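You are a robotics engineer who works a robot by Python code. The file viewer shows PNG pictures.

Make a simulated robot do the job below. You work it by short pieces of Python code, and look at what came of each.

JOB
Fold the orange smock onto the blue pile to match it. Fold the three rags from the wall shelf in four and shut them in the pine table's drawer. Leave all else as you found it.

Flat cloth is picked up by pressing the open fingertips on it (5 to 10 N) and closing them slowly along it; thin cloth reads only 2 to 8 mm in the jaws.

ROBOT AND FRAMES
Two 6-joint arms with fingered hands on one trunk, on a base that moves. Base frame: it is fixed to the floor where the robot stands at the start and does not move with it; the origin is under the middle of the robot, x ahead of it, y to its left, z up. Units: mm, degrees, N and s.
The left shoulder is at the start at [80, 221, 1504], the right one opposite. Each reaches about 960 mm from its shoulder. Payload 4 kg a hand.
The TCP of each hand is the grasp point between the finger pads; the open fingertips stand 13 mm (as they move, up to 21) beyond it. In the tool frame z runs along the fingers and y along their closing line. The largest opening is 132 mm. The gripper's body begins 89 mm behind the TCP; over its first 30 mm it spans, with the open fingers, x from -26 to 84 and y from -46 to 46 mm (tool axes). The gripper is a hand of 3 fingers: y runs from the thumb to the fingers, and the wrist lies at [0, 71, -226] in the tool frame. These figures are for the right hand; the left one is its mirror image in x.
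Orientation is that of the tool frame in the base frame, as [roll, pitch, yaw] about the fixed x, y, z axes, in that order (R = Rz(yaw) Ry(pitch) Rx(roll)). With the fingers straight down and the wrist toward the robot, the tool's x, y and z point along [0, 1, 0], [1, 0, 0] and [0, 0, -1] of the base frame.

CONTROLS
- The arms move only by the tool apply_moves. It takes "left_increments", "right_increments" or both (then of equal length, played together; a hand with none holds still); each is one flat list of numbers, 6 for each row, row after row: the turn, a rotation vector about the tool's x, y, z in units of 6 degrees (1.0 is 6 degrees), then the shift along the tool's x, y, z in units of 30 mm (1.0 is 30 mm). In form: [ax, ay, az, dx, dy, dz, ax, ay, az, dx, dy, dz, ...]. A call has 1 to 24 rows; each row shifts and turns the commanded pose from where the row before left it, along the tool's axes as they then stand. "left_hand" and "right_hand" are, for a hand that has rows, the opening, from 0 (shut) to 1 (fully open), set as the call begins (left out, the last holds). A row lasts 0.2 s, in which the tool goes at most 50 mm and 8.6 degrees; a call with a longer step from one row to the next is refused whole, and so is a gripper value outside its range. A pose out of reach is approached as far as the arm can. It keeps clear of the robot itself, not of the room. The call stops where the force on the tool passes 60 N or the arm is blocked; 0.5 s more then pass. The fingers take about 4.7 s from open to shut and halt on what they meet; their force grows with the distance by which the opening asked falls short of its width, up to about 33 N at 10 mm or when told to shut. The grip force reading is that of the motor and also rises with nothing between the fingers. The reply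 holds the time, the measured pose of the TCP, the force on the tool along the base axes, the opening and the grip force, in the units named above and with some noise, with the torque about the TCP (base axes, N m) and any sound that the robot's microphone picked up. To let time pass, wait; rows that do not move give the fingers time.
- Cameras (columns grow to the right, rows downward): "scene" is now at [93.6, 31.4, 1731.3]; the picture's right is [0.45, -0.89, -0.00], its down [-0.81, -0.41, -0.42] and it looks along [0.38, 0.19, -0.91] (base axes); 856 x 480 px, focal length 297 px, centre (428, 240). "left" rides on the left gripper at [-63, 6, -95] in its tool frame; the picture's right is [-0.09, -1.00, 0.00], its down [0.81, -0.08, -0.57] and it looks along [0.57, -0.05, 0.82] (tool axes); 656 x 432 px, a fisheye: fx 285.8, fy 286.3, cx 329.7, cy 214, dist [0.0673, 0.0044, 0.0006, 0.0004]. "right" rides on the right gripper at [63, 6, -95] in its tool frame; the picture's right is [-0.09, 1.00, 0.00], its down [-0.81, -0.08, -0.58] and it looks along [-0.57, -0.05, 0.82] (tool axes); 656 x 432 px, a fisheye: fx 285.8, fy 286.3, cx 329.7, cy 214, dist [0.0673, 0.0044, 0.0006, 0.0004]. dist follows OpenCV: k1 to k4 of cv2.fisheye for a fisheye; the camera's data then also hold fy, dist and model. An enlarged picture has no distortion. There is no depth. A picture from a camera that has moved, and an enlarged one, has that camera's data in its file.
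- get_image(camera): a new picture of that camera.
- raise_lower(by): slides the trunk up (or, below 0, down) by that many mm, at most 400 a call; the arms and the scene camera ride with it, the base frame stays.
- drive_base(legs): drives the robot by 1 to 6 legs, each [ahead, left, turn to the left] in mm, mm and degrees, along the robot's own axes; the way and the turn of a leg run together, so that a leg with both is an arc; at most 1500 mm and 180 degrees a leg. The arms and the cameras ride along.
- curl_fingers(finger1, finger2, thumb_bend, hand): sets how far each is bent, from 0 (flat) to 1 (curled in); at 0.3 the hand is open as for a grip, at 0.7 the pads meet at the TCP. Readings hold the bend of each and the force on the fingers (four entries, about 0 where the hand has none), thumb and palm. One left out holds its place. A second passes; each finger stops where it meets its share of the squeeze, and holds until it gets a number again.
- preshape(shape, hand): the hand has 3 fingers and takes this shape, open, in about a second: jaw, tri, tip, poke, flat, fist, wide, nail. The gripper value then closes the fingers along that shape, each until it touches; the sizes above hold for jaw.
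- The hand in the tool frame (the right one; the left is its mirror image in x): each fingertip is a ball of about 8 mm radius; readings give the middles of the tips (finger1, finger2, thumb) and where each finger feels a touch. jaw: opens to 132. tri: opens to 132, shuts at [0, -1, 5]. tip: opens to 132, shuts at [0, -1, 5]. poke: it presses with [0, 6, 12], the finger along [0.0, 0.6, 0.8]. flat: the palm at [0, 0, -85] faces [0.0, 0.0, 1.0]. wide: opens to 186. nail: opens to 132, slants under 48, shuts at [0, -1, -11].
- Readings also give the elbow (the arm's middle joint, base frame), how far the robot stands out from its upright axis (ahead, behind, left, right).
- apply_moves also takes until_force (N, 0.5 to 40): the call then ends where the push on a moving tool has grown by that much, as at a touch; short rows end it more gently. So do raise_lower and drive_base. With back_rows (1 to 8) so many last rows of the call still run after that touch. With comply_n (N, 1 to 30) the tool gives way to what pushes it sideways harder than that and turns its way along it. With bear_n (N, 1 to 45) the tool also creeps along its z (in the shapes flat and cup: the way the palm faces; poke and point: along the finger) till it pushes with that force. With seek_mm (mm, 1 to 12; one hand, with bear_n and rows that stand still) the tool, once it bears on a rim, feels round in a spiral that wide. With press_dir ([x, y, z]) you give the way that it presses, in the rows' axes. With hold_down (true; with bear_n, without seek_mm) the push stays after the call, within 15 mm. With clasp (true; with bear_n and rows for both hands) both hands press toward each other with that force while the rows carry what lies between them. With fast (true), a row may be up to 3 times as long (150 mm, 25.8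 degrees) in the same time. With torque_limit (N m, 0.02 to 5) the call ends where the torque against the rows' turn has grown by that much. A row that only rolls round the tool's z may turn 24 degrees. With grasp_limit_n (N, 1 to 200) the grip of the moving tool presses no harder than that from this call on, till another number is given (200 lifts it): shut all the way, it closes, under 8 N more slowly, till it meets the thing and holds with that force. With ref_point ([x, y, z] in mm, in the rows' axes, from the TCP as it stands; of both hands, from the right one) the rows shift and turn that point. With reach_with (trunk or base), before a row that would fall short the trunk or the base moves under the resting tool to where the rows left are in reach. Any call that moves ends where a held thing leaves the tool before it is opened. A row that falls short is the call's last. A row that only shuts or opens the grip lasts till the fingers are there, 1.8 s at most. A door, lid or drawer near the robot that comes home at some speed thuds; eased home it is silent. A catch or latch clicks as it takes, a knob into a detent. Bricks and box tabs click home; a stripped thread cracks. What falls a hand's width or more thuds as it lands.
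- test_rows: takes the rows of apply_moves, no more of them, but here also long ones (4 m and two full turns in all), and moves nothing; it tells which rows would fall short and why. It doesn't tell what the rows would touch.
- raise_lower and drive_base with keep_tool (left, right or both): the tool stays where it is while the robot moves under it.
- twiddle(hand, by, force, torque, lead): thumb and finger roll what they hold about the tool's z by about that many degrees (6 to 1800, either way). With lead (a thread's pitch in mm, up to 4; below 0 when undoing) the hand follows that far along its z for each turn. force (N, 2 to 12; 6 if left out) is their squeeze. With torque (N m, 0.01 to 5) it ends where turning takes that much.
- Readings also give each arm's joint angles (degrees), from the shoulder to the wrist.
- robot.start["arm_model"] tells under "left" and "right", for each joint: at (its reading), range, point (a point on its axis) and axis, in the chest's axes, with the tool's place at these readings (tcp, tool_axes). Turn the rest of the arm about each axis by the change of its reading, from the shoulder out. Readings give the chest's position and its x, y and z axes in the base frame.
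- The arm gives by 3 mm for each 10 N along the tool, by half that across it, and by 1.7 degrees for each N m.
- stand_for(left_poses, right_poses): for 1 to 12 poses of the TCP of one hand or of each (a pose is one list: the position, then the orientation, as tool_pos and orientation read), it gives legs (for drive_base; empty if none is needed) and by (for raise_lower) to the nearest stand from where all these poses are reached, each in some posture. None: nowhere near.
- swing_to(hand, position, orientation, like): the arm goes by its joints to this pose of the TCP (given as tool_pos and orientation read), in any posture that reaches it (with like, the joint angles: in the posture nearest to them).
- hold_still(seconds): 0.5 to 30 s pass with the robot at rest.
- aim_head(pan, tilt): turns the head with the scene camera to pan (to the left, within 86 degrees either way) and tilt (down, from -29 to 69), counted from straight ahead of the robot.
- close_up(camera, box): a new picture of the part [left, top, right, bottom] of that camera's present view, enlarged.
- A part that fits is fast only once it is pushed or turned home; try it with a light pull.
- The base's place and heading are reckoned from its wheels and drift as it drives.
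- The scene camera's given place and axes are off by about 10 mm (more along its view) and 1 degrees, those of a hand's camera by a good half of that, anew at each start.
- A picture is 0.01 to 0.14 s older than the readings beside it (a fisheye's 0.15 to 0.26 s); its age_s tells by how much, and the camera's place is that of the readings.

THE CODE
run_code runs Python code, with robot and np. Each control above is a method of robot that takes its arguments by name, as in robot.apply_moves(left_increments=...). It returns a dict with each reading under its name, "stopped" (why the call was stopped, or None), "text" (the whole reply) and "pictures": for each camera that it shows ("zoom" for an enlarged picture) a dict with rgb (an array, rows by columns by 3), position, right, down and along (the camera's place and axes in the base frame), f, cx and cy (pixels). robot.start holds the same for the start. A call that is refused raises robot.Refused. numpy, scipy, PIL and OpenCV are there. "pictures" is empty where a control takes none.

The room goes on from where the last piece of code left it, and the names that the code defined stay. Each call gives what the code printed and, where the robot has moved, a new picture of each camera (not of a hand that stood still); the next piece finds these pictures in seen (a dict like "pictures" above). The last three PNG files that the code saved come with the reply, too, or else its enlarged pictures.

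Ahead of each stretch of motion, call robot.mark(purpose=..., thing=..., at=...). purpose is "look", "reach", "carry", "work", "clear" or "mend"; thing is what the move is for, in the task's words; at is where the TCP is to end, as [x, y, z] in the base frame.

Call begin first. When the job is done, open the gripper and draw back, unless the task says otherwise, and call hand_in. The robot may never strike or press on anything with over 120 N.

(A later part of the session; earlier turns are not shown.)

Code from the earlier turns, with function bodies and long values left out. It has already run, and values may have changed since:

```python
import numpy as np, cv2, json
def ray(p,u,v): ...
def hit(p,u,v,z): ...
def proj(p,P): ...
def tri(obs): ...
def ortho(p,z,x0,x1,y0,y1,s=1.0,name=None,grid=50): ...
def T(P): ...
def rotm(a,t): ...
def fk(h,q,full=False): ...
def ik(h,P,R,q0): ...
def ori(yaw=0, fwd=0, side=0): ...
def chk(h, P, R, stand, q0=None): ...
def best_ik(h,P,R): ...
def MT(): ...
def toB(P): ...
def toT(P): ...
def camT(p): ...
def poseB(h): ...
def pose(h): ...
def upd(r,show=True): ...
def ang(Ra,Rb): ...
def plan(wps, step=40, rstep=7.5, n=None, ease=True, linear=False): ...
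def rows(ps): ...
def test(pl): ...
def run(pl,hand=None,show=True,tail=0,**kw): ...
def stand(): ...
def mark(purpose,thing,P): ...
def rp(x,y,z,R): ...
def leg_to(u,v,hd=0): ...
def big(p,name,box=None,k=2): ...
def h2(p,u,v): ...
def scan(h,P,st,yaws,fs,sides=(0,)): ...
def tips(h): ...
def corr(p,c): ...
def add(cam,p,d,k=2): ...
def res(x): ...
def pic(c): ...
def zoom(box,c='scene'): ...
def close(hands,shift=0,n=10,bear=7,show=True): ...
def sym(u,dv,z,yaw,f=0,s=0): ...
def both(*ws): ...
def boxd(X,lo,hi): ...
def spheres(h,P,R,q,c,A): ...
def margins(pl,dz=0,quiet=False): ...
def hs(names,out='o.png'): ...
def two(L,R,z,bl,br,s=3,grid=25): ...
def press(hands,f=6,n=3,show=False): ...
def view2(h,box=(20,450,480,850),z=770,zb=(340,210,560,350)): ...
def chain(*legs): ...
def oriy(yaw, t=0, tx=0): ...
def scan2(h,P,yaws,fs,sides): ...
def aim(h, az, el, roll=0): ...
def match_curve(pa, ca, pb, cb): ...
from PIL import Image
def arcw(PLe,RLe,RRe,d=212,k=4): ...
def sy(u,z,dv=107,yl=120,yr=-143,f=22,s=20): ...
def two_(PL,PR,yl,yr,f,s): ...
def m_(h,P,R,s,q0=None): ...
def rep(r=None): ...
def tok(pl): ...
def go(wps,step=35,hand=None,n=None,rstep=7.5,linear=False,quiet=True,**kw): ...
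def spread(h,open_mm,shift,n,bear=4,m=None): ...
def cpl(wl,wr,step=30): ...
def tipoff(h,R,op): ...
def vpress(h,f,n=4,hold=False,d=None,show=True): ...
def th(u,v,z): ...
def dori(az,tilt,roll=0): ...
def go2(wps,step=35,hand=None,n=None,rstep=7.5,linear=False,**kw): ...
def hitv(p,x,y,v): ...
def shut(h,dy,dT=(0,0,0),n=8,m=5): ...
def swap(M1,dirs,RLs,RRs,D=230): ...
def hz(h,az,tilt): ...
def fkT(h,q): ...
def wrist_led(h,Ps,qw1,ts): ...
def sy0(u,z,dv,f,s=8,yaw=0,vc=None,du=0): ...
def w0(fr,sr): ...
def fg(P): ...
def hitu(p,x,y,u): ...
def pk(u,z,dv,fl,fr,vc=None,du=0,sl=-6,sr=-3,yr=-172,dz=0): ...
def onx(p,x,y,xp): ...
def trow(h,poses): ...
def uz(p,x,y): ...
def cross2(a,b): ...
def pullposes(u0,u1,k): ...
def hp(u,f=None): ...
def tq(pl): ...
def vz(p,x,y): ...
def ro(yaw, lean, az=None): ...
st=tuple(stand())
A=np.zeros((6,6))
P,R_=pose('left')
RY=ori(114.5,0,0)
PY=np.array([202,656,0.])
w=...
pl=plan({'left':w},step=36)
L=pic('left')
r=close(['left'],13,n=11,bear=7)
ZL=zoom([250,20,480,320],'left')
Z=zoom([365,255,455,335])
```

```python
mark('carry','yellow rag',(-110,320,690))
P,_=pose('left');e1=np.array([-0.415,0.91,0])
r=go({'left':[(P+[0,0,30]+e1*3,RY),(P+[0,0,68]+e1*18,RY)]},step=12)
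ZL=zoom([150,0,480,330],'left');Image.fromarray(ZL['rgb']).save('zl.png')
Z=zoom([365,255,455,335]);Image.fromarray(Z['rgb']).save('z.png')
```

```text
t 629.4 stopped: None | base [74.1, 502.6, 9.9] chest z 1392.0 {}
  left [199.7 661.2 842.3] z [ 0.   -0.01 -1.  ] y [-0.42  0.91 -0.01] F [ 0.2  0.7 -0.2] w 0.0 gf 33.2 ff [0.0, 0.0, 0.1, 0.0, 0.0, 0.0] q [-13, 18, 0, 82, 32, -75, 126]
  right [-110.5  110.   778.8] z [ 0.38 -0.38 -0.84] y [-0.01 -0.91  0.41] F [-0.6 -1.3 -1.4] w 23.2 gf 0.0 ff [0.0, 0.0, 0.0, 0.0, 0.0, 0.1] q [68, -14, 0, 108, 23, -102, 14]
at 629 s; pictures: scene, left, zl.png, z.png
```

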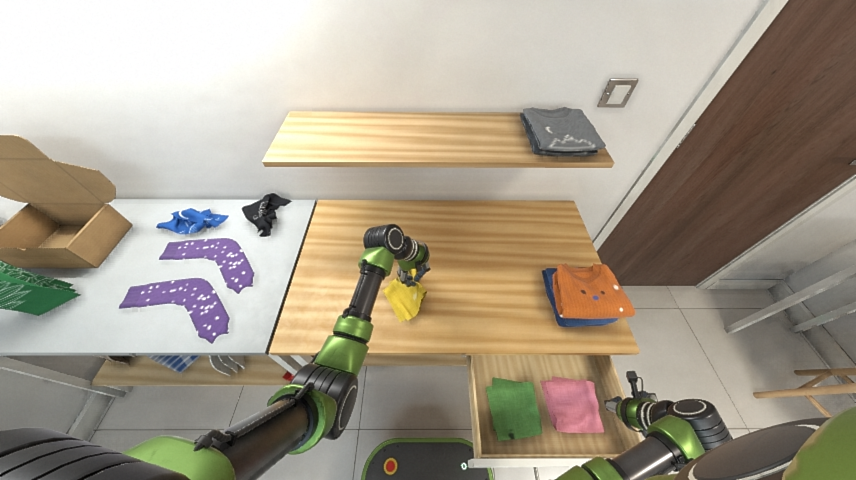

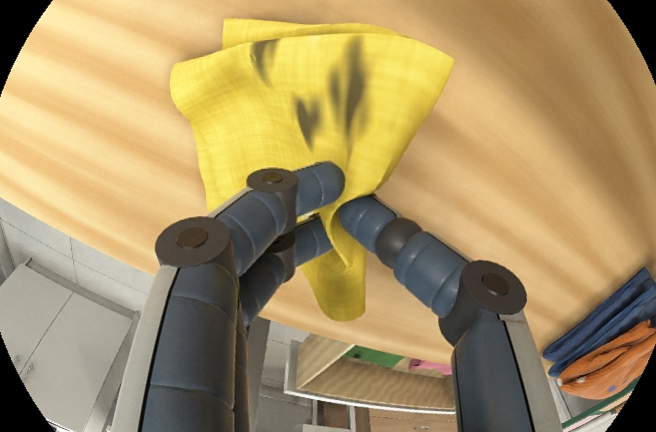

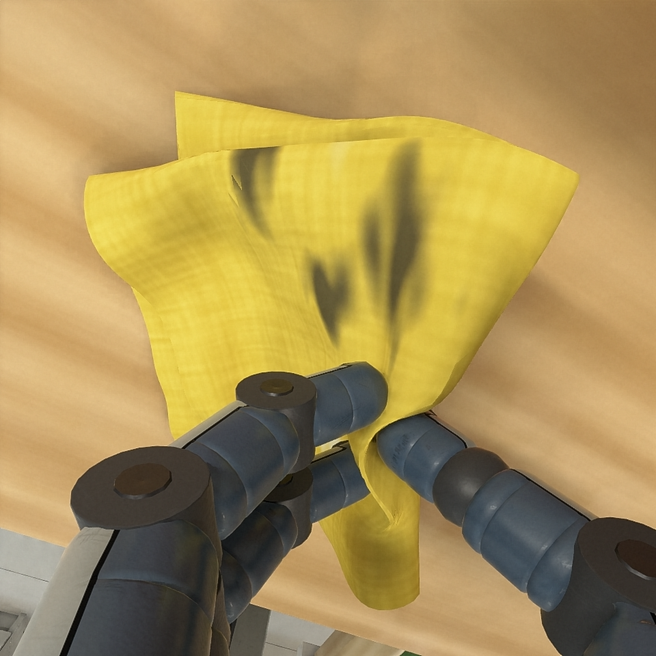

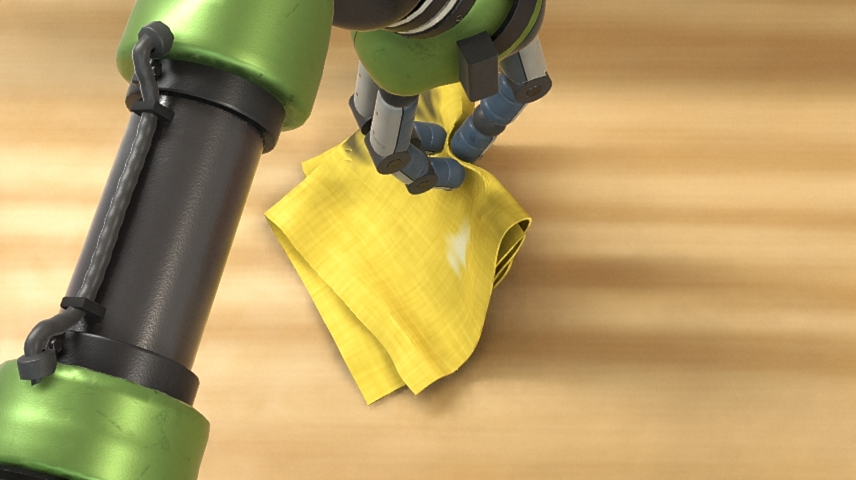

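```python
r=go({'left':[((185,668,900),ori(112,2,0)),((130,675,932),ori(106,5,-2)),((40,675,934),ori(101,8,-4))]},step=22,quiet=False)
P,R_=pose('left')
ZL=zoom([200,10,480,340],'left');Image.fromarray(ZL['rgb']).save('zl.png')
Z=zoom([365,305,445,385]);Image.fromarray(Z['rgb']).save('z.png')
```

```text
left margins [38, 35, 32, 30, 27, 25, 24, 24, 24, 24, 23, 22] end q [-14, -5, 125, 37, -90, 123] shelf 141 table 112 dq 5
arm-arm 259
t 632.5 stopped: None | base [74.2, 502.6, 9.9] chest z 1392.0 {}
  left [ 40.2 674.3 934.3] z [ 0.13 -0.06 -0.99] y [-0.19  0.98 -0.09] F [0.1 0.4 0.1] w 0.0 gf 32.5 ff [0.1, 0.1, 0.1, 0.0, 0.0, 0.1] q [-15, -5, 0, 125, 37, -91, 123]
  right [-110.3  110.1  778.8] z [ 0.37 -0.38 -0.84] y [-0.01 -0.91  0.41] F [-0.1 -1.4 -1.6] w 23.2 gf 0.0 ff [0.0, 0.0, 0.1, 0.0, 0.0, 0.0] q [67, -14, 0, 107, 23, -102, 15]
at 633 s; pictures: scene, left, zl.png, z.png
```

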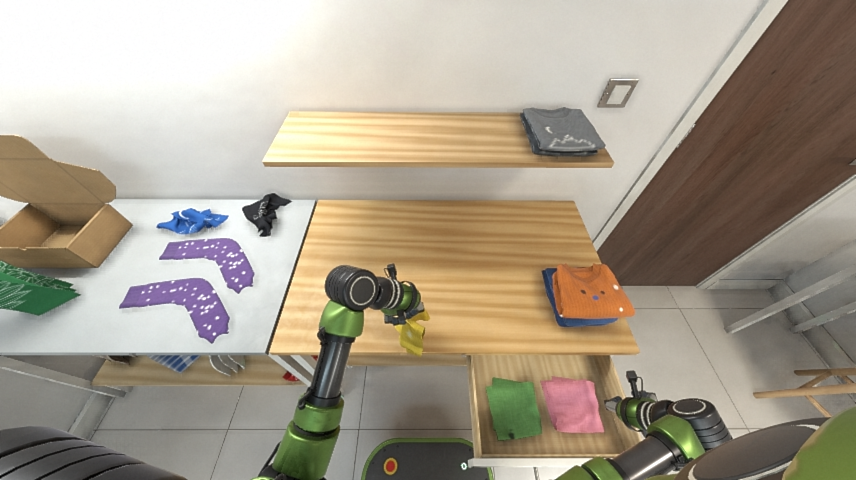

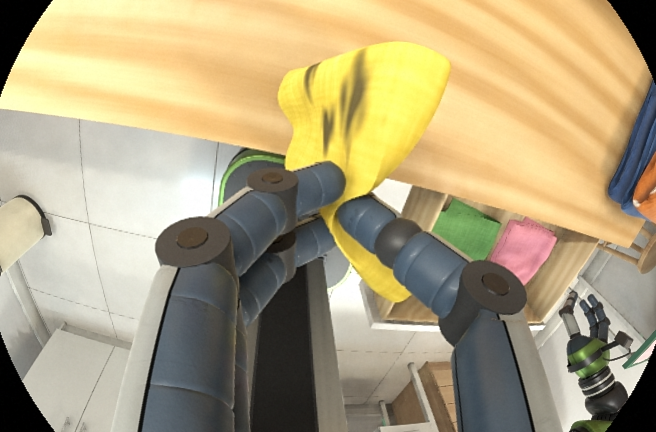

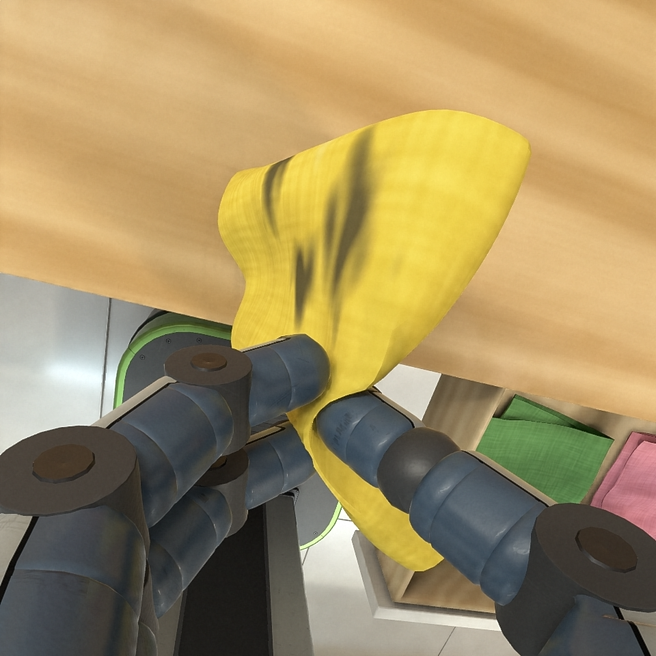

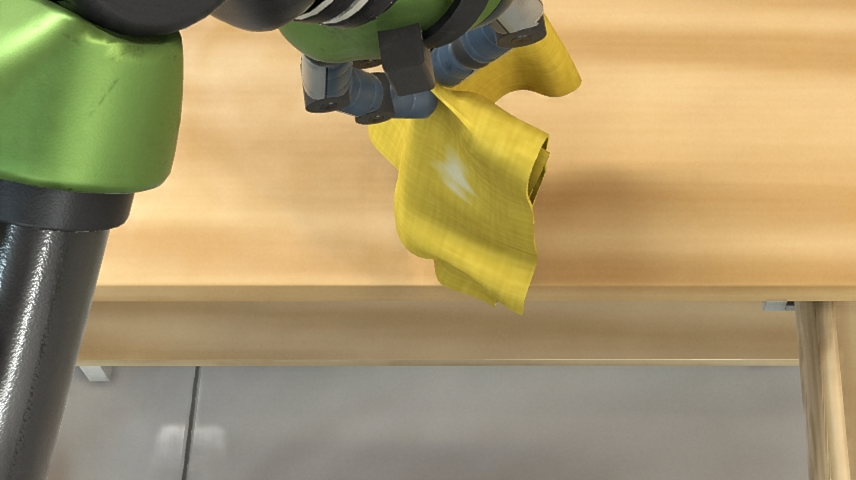

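```python
print('far crest',[ (hit(ZL,530,148,z)-P).round() for z in(915,925,935)])
print('near crest',tri([(ZL,432,568),(Z,548,140)])[0]-P,tri([(ZL,432,568),(Z,548,140)])[1])
for nm,(x,y) in [('far low',(580,85)),('near low',(523,314)),('mid low',(372,135)),('bulge',(400,245))]:
    print(nm,[(hit(Z,x,y,z)-P).round().tolist() for z in(790,810,830)])
print([ (hit(ZL,222,200,z)-P).round() for z in(800,820,840)])
```

```text
far crest [array([ 67., -29., -19.]), array([ 65., -24.,  -9.]), array([ 63., -19.,   1.])]
near crest [-34.75308496 -45.15817097   0.38448994] [3.9385999101304168, 3.9385999101305758]
far low [[53.0, -62.0, -144.0], [44.0, -62.0, -124.0], [36.0, -62.0, -104.0]]
near low [[-56.0, -36.0, -144.0], [-62.0, -37.0, -124.0], [-68.0, -37.0, -104.0]]
mid low [[27.0, 38.0, -144.0], [19.0, 36.0, -124.0], [11.0, 34.0, -104.0]]
bulge [[-26.0, 22.0, -144.0], [-32.0, 20.0, -124.0], [-39.0, 18.0, -104.0]]
[array([  33.,   40., -134.]), array([  34.,   39., -114.]), array([ 35.,  37., -94.])]
at 633 s; pictures: none, as the robot has not moved
```

```python
w=[((-55,660,922),ori(97,9,-6)),((-103,630,858),ori(95,5,-5)),((-112,590,800),ori(95,1,-3)),((-112,520,780),ori(95,0,0)),((-112,460,764),ori(95,0,2)),((-112,412,738),ori(95,0,4))]
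full=plan({'left':w},step=6,ease=False)['left']
Ps=np.array([p for p,_ in full]);keep=[0];acc=0
for i in range(1,len(full)):
    acc+=np.linalg.norm(Ps[i]-Ps[i-1]);lim=(12 if len(keep)==1 else 22 if len(keep)==2 else 30) if Ps[i][1]>605 else 18
    if acc>=lim-3 or i==len(full)-1:keep.append(i);acc=0
pl={'left':[full[i] for i in keep]};print(len(keep));assert margins(pl) and tok(pl)
r=run(pl)
Z=zoom([455,345,615,465]);Image.fromarray(Z['rgb']).save('z.png')
```

```text
22
left margins [20, 17, 14, 12, 12, 15, 19, 25, 28, 31, 33, 36, 34, 31, 29, 27, 25, 23, 22, 21, 20] end q [-63, 6, 81, 16, -54, 151] shelf 278 table 63 dq 5
arm-arm 86
t 637.9 stopped: None | base [74.1, 502.6, 9.9] chest z 1392.0 {}
  left [-112.   411.8  737.5] z [-0.    0.07 -1.  ] y [-0.09  0.99  0.07] F [-0.   1.1  0.3] w 0.0 gf 33.1 ff [0.0, 0.0, 0.0, 0.1, 0.1, 0.0] q [-63, 6, 0, 81, 16, -54, 152]
  right [-110.5  109.6  778.5] z [ 0.38 -0.38 -0.84] y [-0.01 -0.91  0.41] F [-0.4 -1.2 -1.5] w 23.2 gf 0.0 ff [0.0, 0.0, 0.0, 0.0, 0.0, 0.0] q [67, -14, 0, 107, 23, -102, 15]
at 638 s; pictures: scene, left, z.png
```

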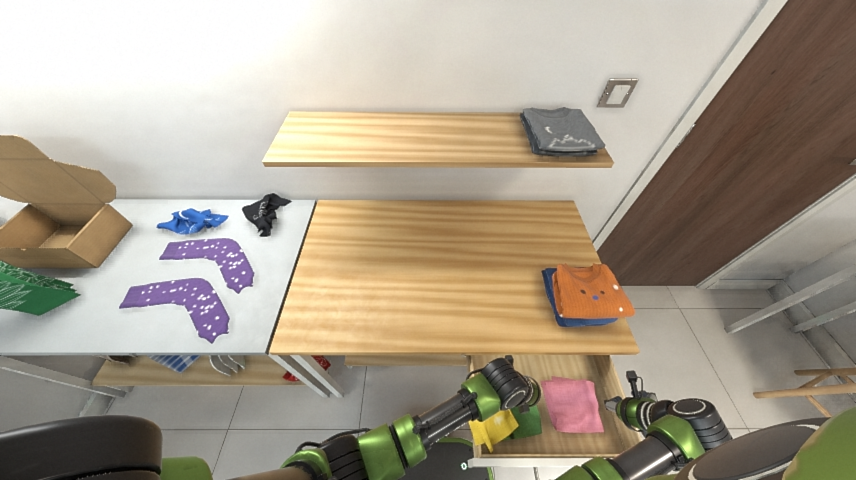

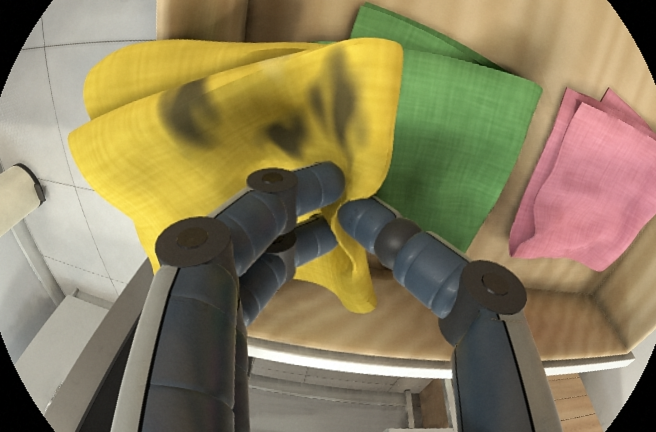

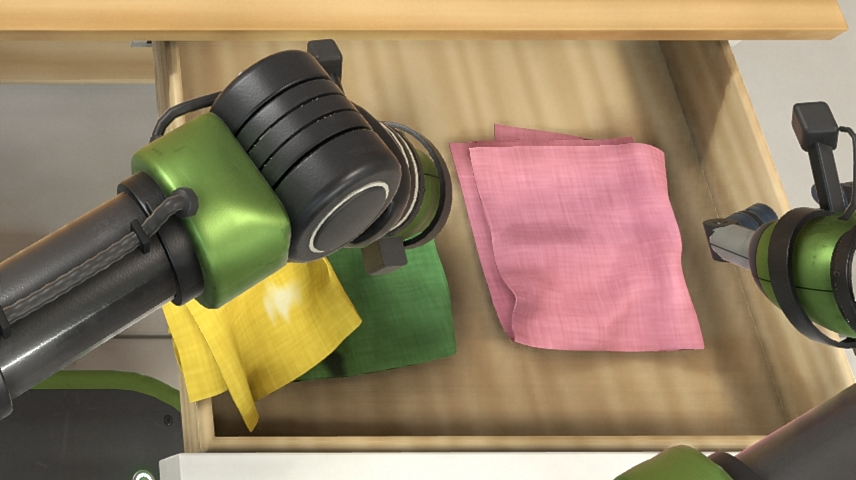

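```python
Z=zoom([460,402,530,456]);Image.fromarray(Z['rgb']).save('z.png')
R=pic('right');ZR=zoom([0,80,110,300],'right');Image.fromarray(ZR['rgb']).save('zr.png');Image.fromarray(R['rgb']).save('r.png')
```

```text
at 638 s; pictures: z.png, zr.png, r.png
```

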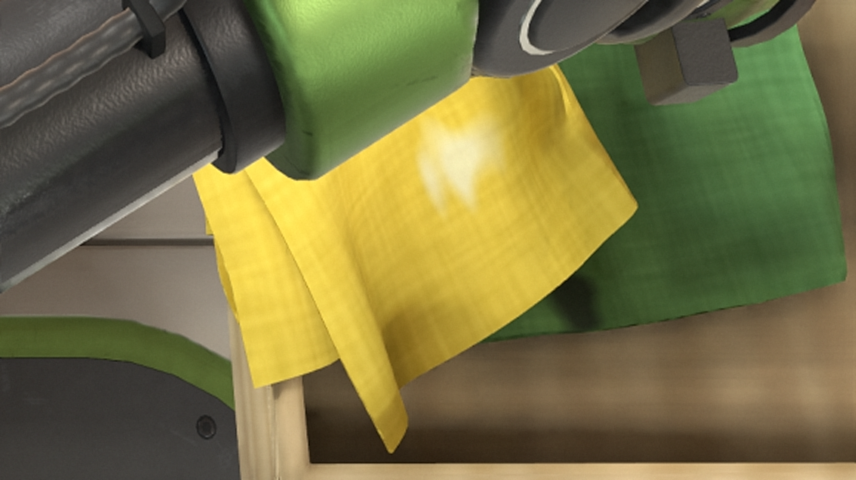

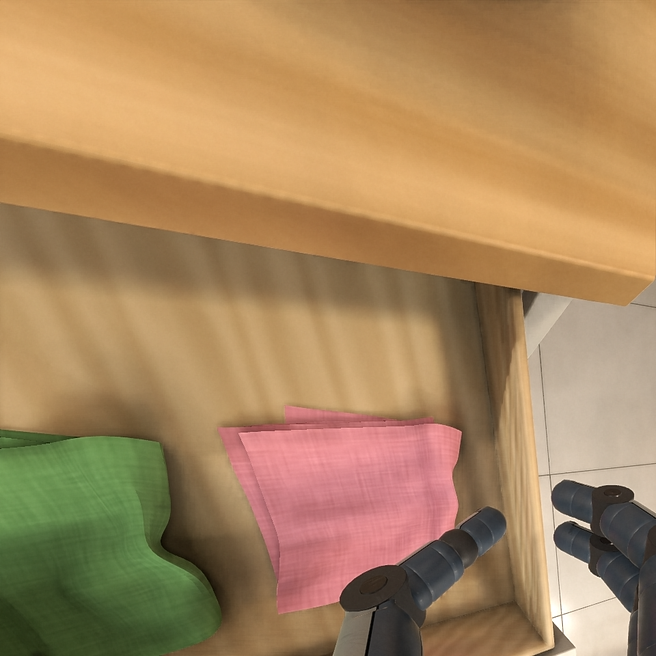

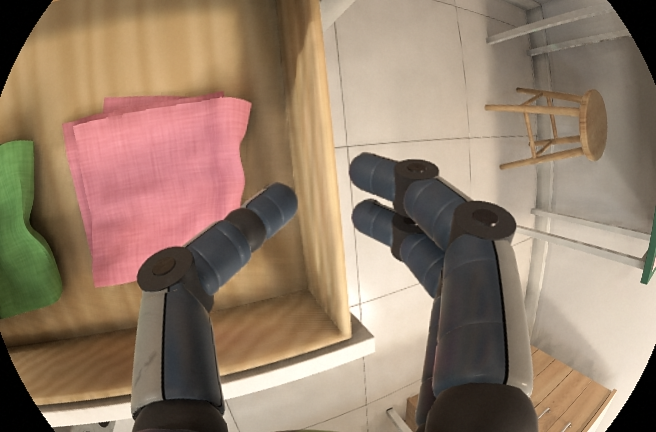

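```python
r=go({'left':[((-112,388,722),ori(95,0,5)),((-112,366,700),ori(95,0,7)),((-112,350,685),ori(95,0,9))]},step=11)
Z=zoom([455,345,615,465]);Image.fromarray(Z['rgb']).save('z.png')
L=pic('left');ortho(L,662,-220,10,290,500,3.2,'o.png',25);
```

```text
t 640.5 stopped: None | base [74.1, 502.6, 9.9] chest z 1392.0 {}
  left [-111.5  349.8  685. ] z [ 0.01  0.15 -0.99] y [-0.09  0.98  0.15] F [0.3 0.6 0.1] w 0.0 gf 33.1 ff [0.0, 0.0, 0.1, 0.0, 0.0, 0.0] q [-67, 22, 0, 50, 13, -43, 154]
  right [-110.5  109.7  778.5] z [ 0.38 -0.38 -0.84] y [-0.01 -0.91  0.41] F [-0.2 -1.5 -1.5] w 23.2 gf 0.0 ff [0.0, 0.1, 0.1, 0.0, 0.1, 0.0] q [67, -15, 0, 108, 23, -102, 15]
at 641 s; pictures: scene, left, z.png, o.png
```

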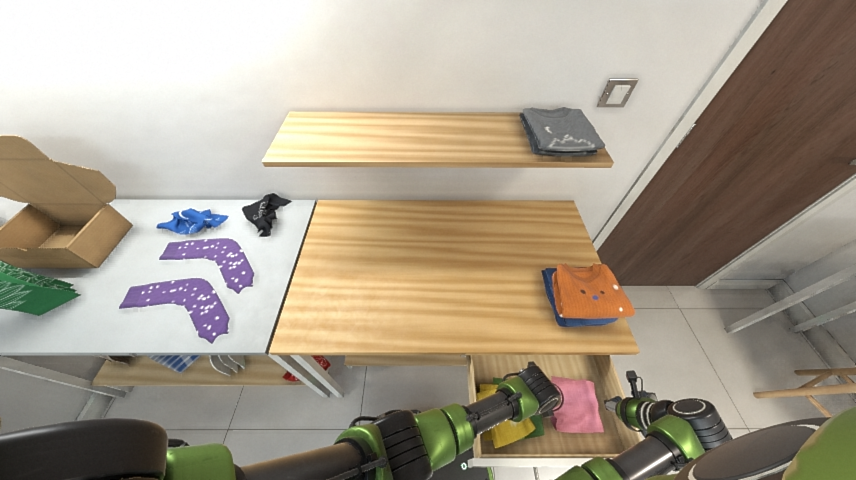

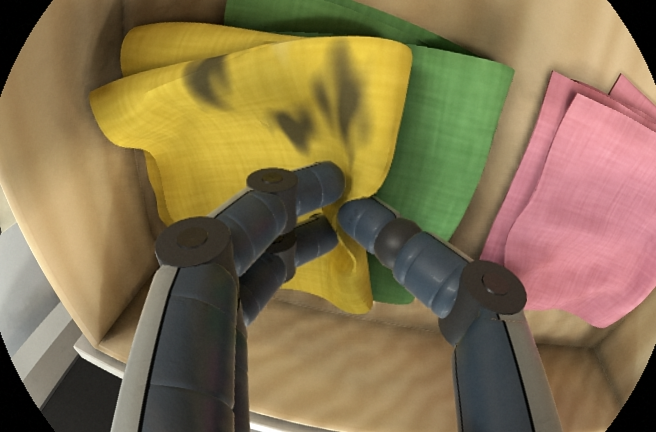

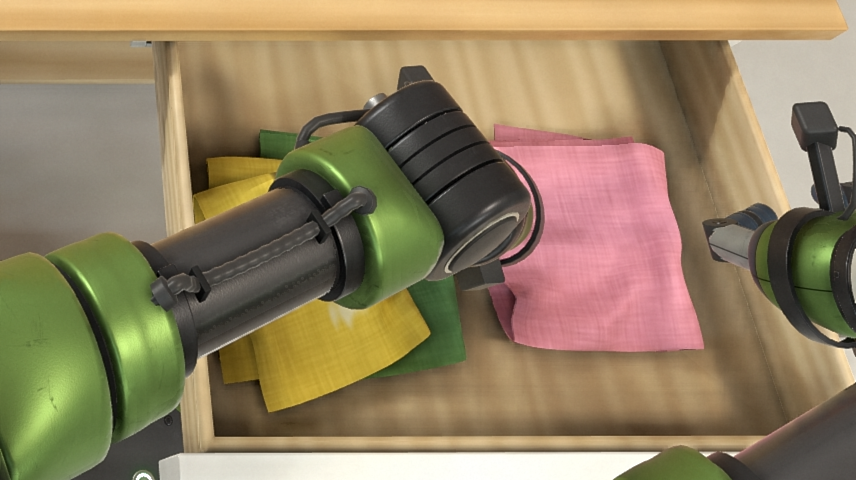

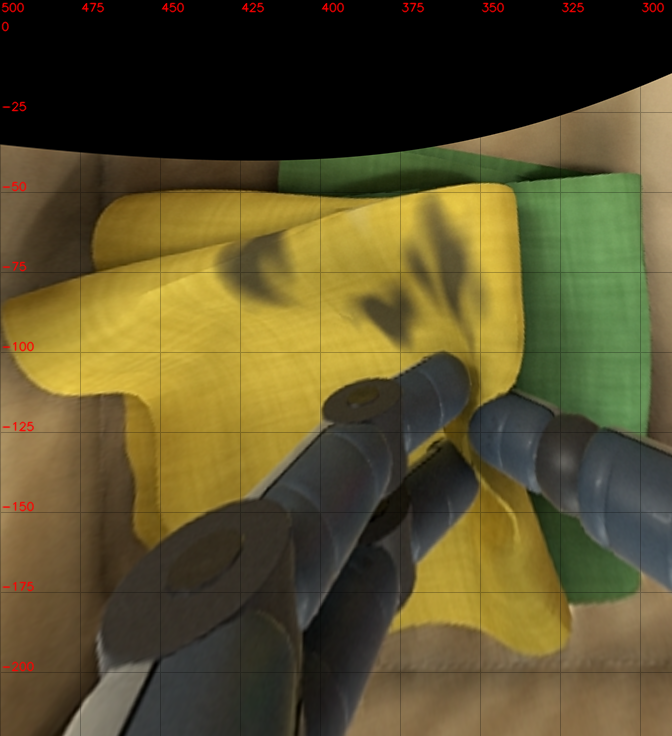

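```python
print('top far',tri([(L,92,97),(Z,195,197)]))
print('bot far',tri([(L,127,33),(Z,208,158)]))
print('near top',hit(Z,269,411,655),'near 2',hit(Z,224,383,655),'spine near',hit(Z,431,333,675))
Z2=zoom([465,372,525,455]);Image.fromarray(Z2['rgb']).save('z.png')
ZL=zoom([60,0,280,240],'left');Image.fromarray(ZL['rgb']).save('zl.png')
```

```text
top far (array([-83.16500966, 478.07033271, 675.97929048]), [1.0560734272675203, 1.0560734272675754])
bot far (array([-54.57641334, 463.92147013, 663.2136199 ]), [0.9759028779991206, 0.9759028779991656])
near top [-208.9267676   437.74654589  655.        ] near 2 [-193.56410619  466.0236477   655.        ] spine near [-166.21679998  326.22429257  675.        ]
at 641 s; pictures: z.png, zl.png
```

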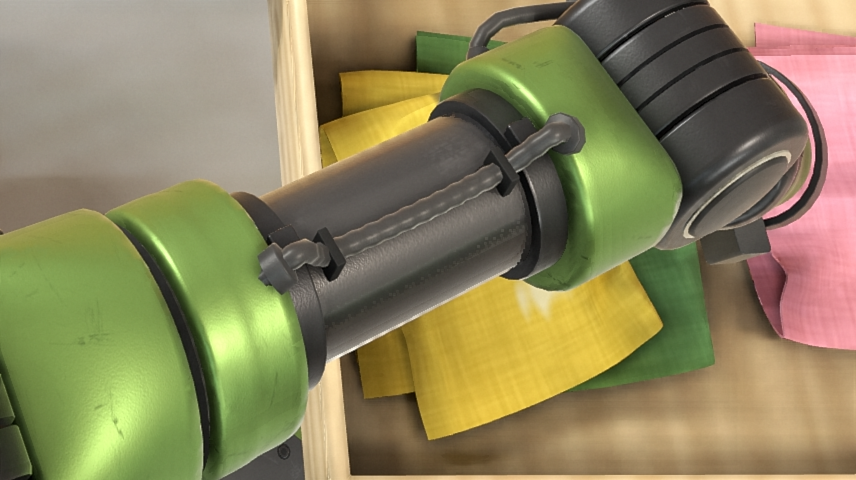

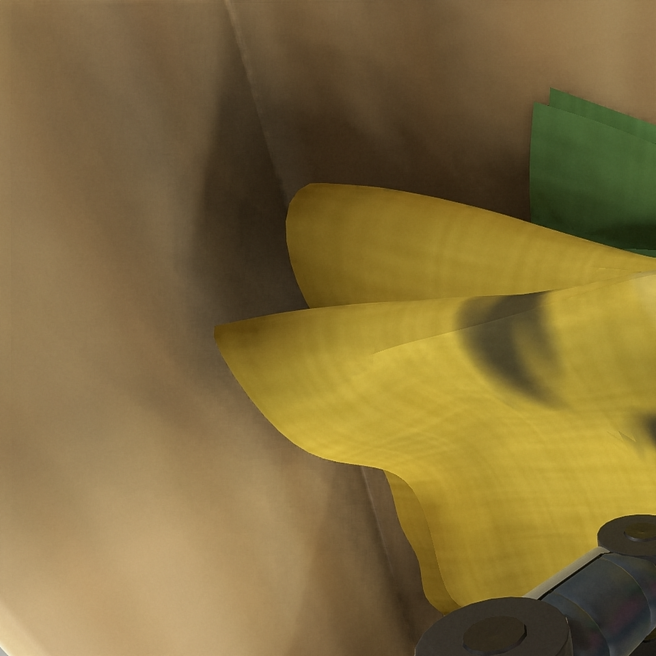

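```python
r=go({'left':[((-113,342,682),ori(94,0,9))]},step=5)
P,R_=pose('left')
mark('clear','yellow rag',P+[0,0,120])
A=np.zeros((6,6));A[:5,3:]=(R_.T@np.array([1,-9,7.]))/5/30
r=upd(robot.apply_moves(left_increments=A.ravel().tolist(),left_hand=24/132))
```

```text
t 641.4 stopped: None | base [74.2, 502.6, 9.9] chest z 1392.0 {}
  left [-112.9  342.5  682.1] z [-0.    0.16 -0.99] y [-0.07  0.98  0.16] F [0.5 0.5 0.4] w 0.0 gf 33.3 ff [0.1, 0.1, 0.0, 0.1, 0.0, 0.1] q [-68, 24, 0, 46, 14, -42, 153]
  right [-110.4  109.6  778.5] z [ 0.38 -0.38 -0.84] y [-0.01 -0.91  0.41] F [-0.4 -1.3 -1.3] w 23.2 gf 0.0 ff [0.0, 0.1, 0.0, 0.0, 0.0, 0.0] q [67, -15, 0, 108, 23, -102, 15]
t 642.9 stopped: None | base [74.1, 502.6, 9.9] chest z 1392.0 {}
  left [-111.4  333.   689.2] z [-0.    0.16 -0.99] y [-0.07  0.98  0.16] F [0.1 0.6 0. ] w 26.8 gf 0.0 ff [0.1, 0.0, 0.0, 0.0, 0.0, 0.0] q [-68, 26, 0, 45, 14, -42, 153]
  right [-110.5  109.6  778.5] z [ 0.38 -0.38 -0.84] y [-0.01 -0.91  0.41] F [-0.1 -1.5 -1.7] w 23.2 gf 0.0 ff [0.1, 0.0, 0.0, 0.0, 0.0, 0.0] q [67, -15, 0, 108, 23, -102, 15]
at 643 s; pictures: scene, left
```

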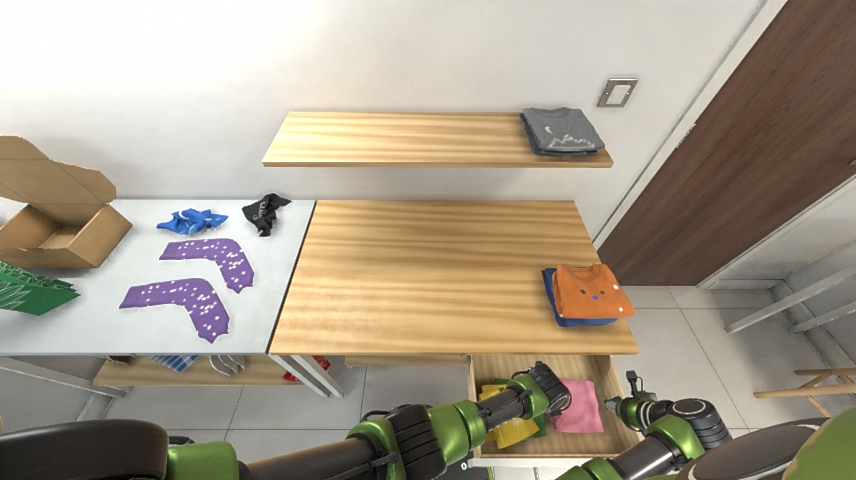

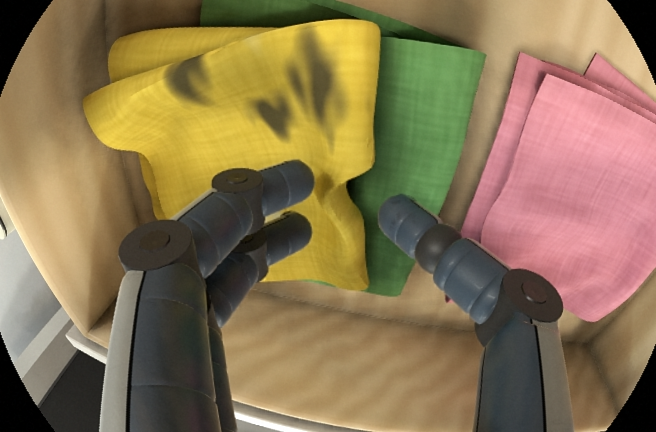

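```python
P,R_=pose('left')
w=[(P+[0,0,25],R_),((-110,350,785),ori(94,0,4)),((-85,470,850),ori(92,5,0)),((-30,640,885),ori(90,10,-4)),((10,760,895),ori(88,14,-4))]
pl=plan({'left':w},step=36);assert margins(pl) and tok(pl)
mark('clear','yellow rag',(10,760,895))
r=run({'left':pl['left'][:5]});LY=pic('left');ZLY=zoom([130,20,480,260],'left');Image.fromarray(ZLY['rgb']).save('zl.png')
r=run({'left':[pose('left')]+pl['left'][5:]},hand=60/132)
Z=zoom([460,350,625,465]);ortho(Z,660,-230,10,85,495,2.2,'o.png',25)
Z2=zoom([465,368,555,455]);Image.fromarray(Z2['rgb']).save('z.png')
```

```text
left margins [18, 16, 16, 16, 18, 20, 24, 28, 32, 29, 26, 23, 21, 20, 20, 20, 19, 17] end q [2, -15, 126, 45, -97, 93] shelf 312 table 34 dq 11
arm-arm 50
t 644.2 stopped: None | base [74.1, 502.6, 9.9] chest z 1392.0 {}
  left [-110.4  353.5  790.4] z [ 0.    0.06 -1.  ] y [-0.07  1.    0.06] F [0.4 0.2 0.6] w 26.8 gf 0.0 ff [0.0, 0.0, 0.0, 0.0, 0.1, 0.1] q [-66, 14, 0, 80, 14, -60, 156]
  right [-110.4  109.4  778.4] z [ 0.38 -0.38 -0.84] y [-0.01 -0.91  0.41] F [-0.7 -1.3 -1.9] w 23.2 gf 0.0 ff [0.1, 0.1, 0.0, 0.0, 0.0, 0.0] q [67, -14, 0, 107, 23, -102, 15]
t 647.6 stopped: None | base [74.1, 502.6, 9.9] chest z 1392.0 {}
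  left [ 10.2 760.3 895.3] z [ 0.25 -0.07 -0.97] y [ 0.04  1.   -0.06] F [-0.2  0.4  0.1] w 59.7 gf 0.0 ff [0.1, 0.0, 0.0, 0.0, 0.0, 0.0] q [2, -15, 0, 126, 45, -97, 93]
  right [-110.6  110.2  778.9] z [ 0.38 -0.38 -0.84] y [-0.01 -0.91  0.41] F [-0.5 -1.4 -2. ] w 23.2 gf 0.0 ff [0.0, 0.0, 0.1, 0.0, 0.1, 0.1] q [67, -14, 0, 107, 23, -102, 15]
at 648 s; pictures: scene, left, zl.png, o.png, z.png
```

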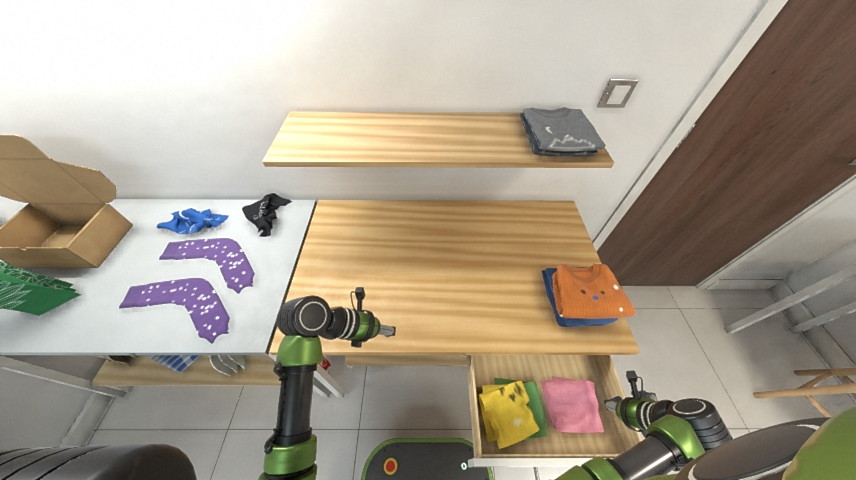

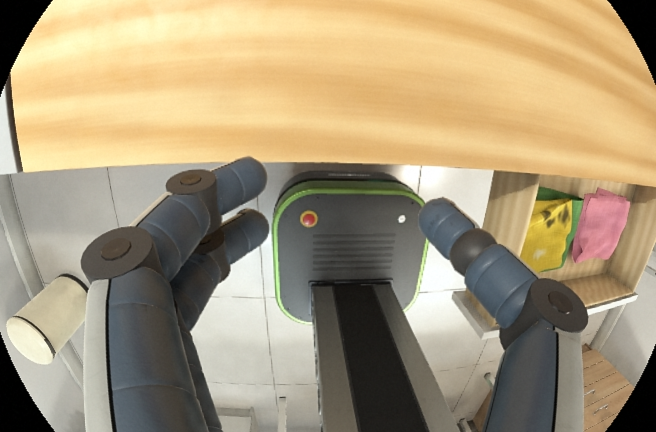

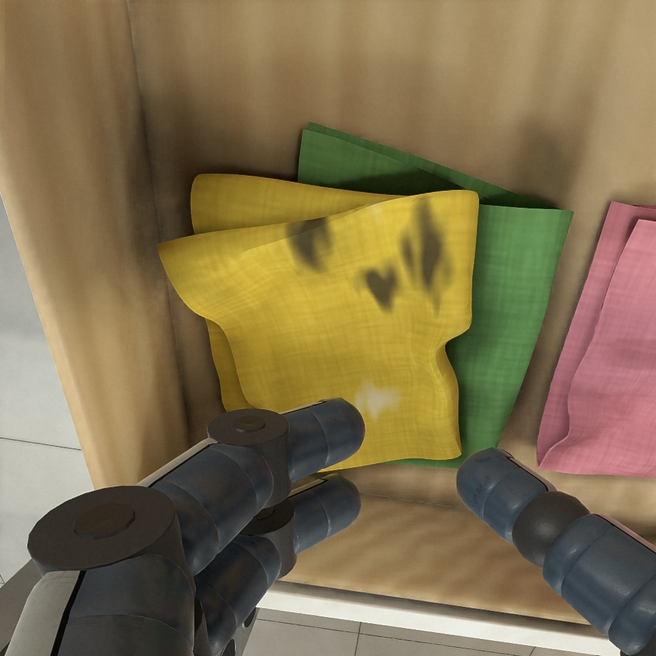

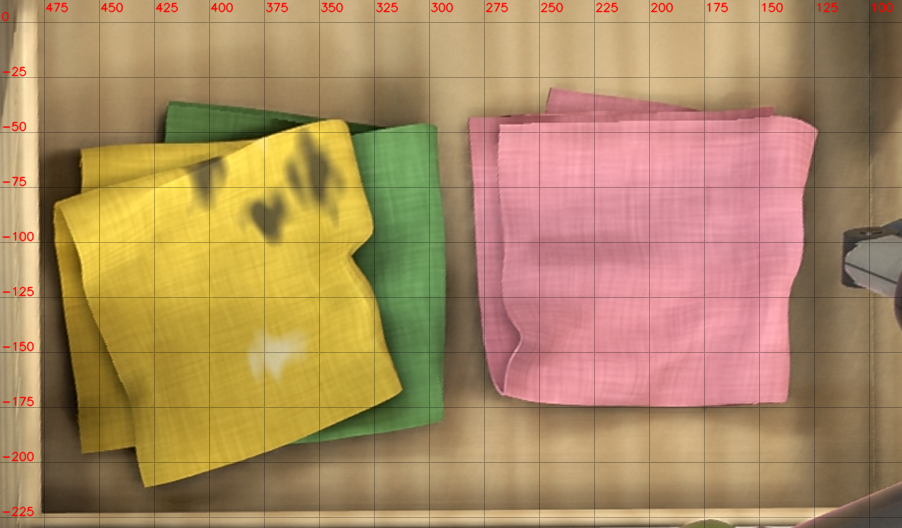

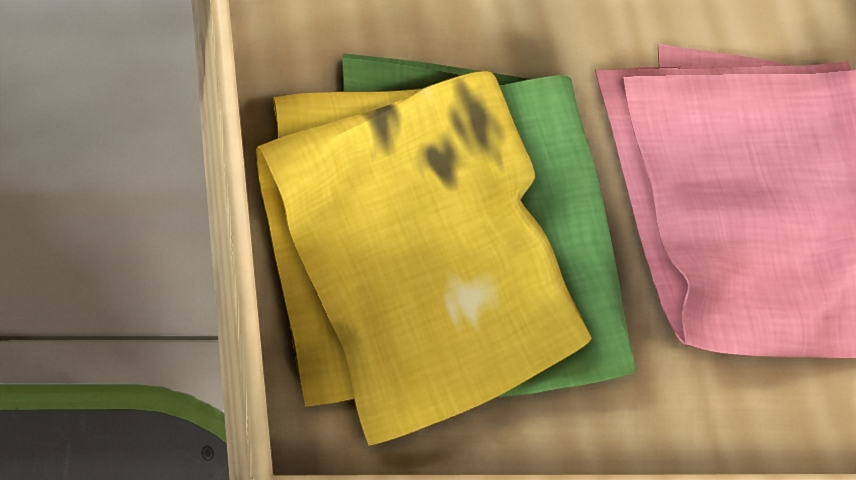

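```python
for nm,a,b in [('spine far',(490,71),(476,191)),('spine near',(591,342),(460,457)),('top far corner',(257,147),(159,243)),('notch',(521,199),(446,341))]:
    print(nm,tri([(Z2,*a),(ZLY,*b)]))
def front(R_,op=23):
    y=op/2+8.5
    pts=[((s*12,y,4.5),8.5) for s in(1,-1)]+[((s*17,y+15,-13.3),9) for s in(1,-1)]+[((s*18,y*0.37+38,-45),11) for s in(1,-1)]+[((0,-y,4),8.5),((70,6,-100),26)]
    return [(round(float((R_@np.array(p))[0]+r_),1),round(float((R_@np.array(p))[2]))) for p,r_ in pts]
for yaw,f in((0,30),(-15,30),(0,45),(-10,45)):print(yaw,f,front(ori(yaw,f,0)))
for yaw,v_ in((0,140),(-12,140),(-12,160)):
    ps=[((-170,115,790),ori(-65,24,-18)),((-250,125,790),ori(-35,27,-10)),((-297,v_,765),ori(yaw-5,28,-4)),((-300,v_,700),ori(yaw,30,0)),((-292,v_,666),ori(yaw,30,0))]
    ps+=[((u,v_,666),ori(yaw*(1-k/8),30+15*k/8,0)) for k,u in enumerate(np.linspace(-260,-10,9))]
    print(yaw,v_,trow('right',ps),[m_('right',p,r_,st,[70,-10,80,0,-70,-60])[0] for p,r_ in ps])
```

```text
spine far (array([-42.81252758, 338.62460714, 655.53993562]), [0.7198576958060608, 0.7198576958061309])
spine near (array([-169.56475199,  315.66261537,  668.09531787]), [0.30731061790729325, 0.3073106179072131])
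top far corner (array([-83.31074532, 473.28966622, 677.12797112]), [2.4344064791442337, 2.434406479144181])
notch (array([-106.32777728,  337.50544426,  664.82827984]), [1.2479726773133835, 1.2479726773133202])
0 30 [(28.1, 6), (28.1, 6), (32.7, 29), (32.7, 29), (27.8, 62), (27.8, 62), (-6.8, -13), (-18.8, 90)]
-15 30 [(30.2, 7), (24.8, 4), (35.4, 31), (27.8, 26), (30.5, 63), (22.4, 59), (-6.2, -13), (-3.3, 99)]
0 45 [(25.8, 11), (25.8, 11), (24.3, 34), (24.3, 34), (11.3, 64), (11.3, 64), (-2.8, -17), (-40.5, 75)]
-10 45 [(27.1, 12), (24.1, 9), (26.1, 36), (21.9, 32), (13.0, 66), (8.6, 61), (-2.6, -17), (-31.9, 83)]
0 140 ok [3, 7, 10, 8, 10, 17, 22, 27, 33, 37, 41, 42, 44, 46]
-12 140 ok [3, 7, 10, 8, 10, 17, 22, 27, 32, 36, 38, 40, 43, 46]
-12 160 ok [3, 7, 9, 7, 9, 17, 22, 28, 33, 37, 39, 41, 43, 46]
at 648 s; pictures: scene
```

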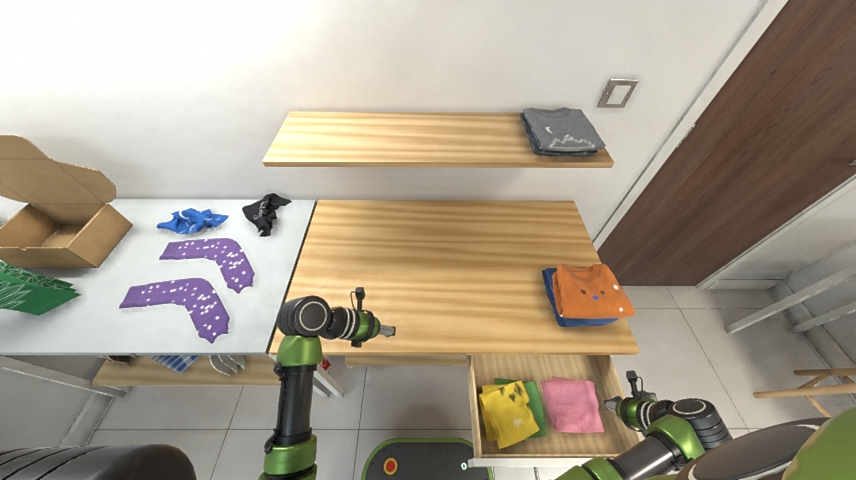

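```python
ps=[((-170,118,790),ori(-65,26,-20)),((-250,135,790),ori(-33,29,-12)),((-297,155,763),ori(-8,30,-4)),((-300,160,705),ori(0,30,0)),((-286,160,667),ori(0,30,0))]
mark('reach','drawer',(-280,160,667))
r=go({'right':ps},step=30,quiet=False)
if not r['stopped']:
    mark('work','drawer',(-9,160,667))
    us=[-282,-277,-270,-260]+list(np.linspace(-245,-65,12))+[-53,-45,-40]
    pl={'right':[pose('right')]+[(np.array([u,160,667.]),ori(0,np.interp(u,[-270,-60],[30,45]),0)) for u in us]}
    assert tok(pl)
    r=run(pl)
```

```text
right margins [12, 9, 7, 6, 6, 6, 8, 10, 12, 11, 7, 6, 6, 6, 8, 9] end q [97, -19, 93, -10, -74, -94] shelf 491 table 120 dq 10
arm-arm 216
t 651.2 stopped: None | base [74.1, 502.6, 9.9] chest z 1392.0 {}
  left [ 10.3 760.3 895.5] z [ 0.25 -0.07 -0.97] y [ 0.04  1.   -0.06] F [-0.3  0.2  0.3] w 59.7 gf 0.0 ff [0.0, 0.0, 0.1, 0.0, 0.0, 0.1] q [2, -15, 0, 126, 45, -97, 93]
  right [-286.7  160.3  667.8] z [ 0.5   0.   -0.87] y [ 0.87 -0.    0.5 ] F [ 0.2 -1.4 -1.9] w 23.0 gf 0.0 ff [0.0, 0.0, 0.0, 0.0, 0.1, 0.0] q [98, -18, 0, 93, -10, -74, -94]
t 655.4 stopped: None | base [74.1, 502.6, 9.9] chest z 1392.0 {}
  left [ 10.3 760.2 895.5] z [ 0.25 -0.07 -0.97] y [ 0.04  1.   -0.06] F [-0.4  0.5  0.1] w 59.7 gf 0.1 ff [0.1, 0.0, 0.0, 0.0, 0.0, 0.0] q [2, -15, 0, 126, 45, -97, 93]
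  right [-40.1 160.4 665.8] z [ 0.7   0.   -0.71] y [0.71 0.   0.7 ] F [-2.8 -1.  -3.1] w 23.6 gf 0.1 ff [2.2, 0.8, 0.1, 0.0, 0.0, 0.0] q [56, -10, 0, 83, 4, -70, -58]
at 655 s; pictures: scene, right
```

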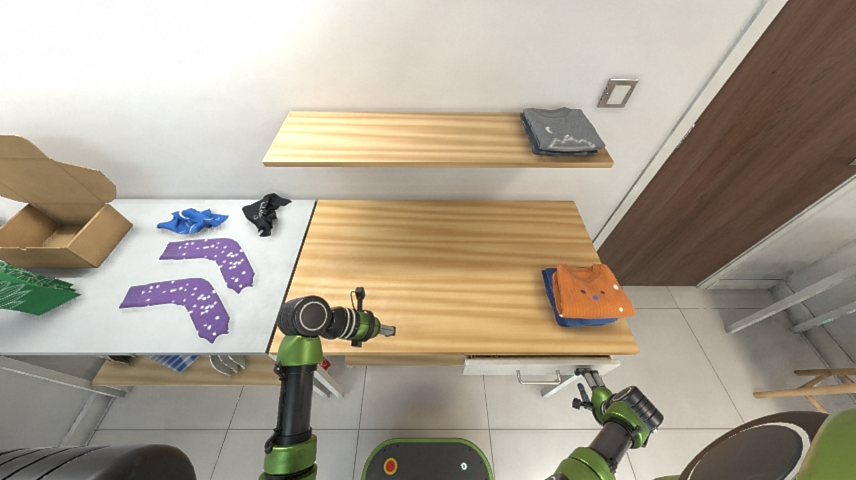

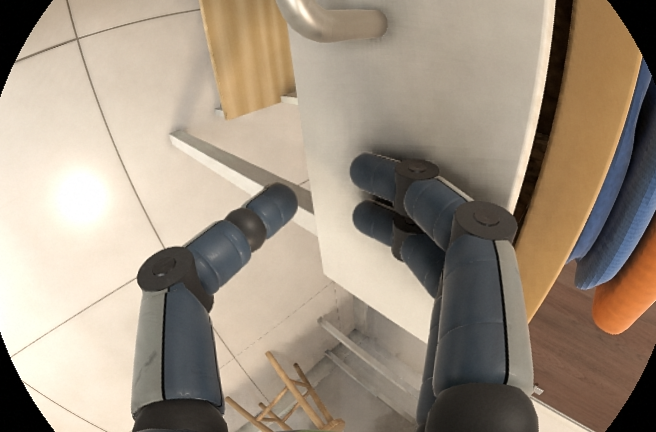

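```python
P,R_=pose('right')
A=np.zeros((14,6));A[:,3:]=R_.T@np.array([3.0,0,0])/30;A[8:,3:]*=0.7
r=upd(robot.apply_moves(right_increments=A.ravel().tolist(),until_force=8));print(r['text'][:300])
R=pic('right');Z=zoom([440,335,630,415]);Image.fromarray(Z['rgb']).save('z.png')
```

```text
t 658.6 stopped: None | base [74.1, 502.6, 9.9] chest z 1392.0 {}
  left [ 10.3 760.3 895.5] z [ 0.25 -0.07 -0.97] y [ 0.04  1.   -0.06] F [-0.3  0.4  0. ] w 59.7 gf 0.1 ff [0.1, 0.0, 0.0, 0.1, 0.0, 0.1] q [2, -15, 0, 126, 45, -97, 93]
  right [ -3.4 160.5 666.2] z [ 0.71  0.   -0.71] y [0.71 0.01 0.71] F [-3.  -0.4 -2.1] w 22.4 gf 0.0 ff [3.5, 0.0, 0.0, 0.1, 0.0, 0.0] q [51, -7, 0, 80, 4, -69, -52]
time: 658.6
left_tool_pos: [448.2, 710.8, 895.5]
left_orientation: [-176.3, 14.3, -171.8]
left_force: [-0.4, 0.3, 0.0]
left_moment: [-0.04, -0.05, 0.01]
left_gripper_width: 59.7
left_grip_force: 0.1
left_shape: jaw
left_bend: [0.52, 0.52, 0.52]
left_finger forces: [0.1, 0.0, 0.0, 0.1, 0.0, 0.1]
left
at 659 s; pictures: scene, right, z.png
```

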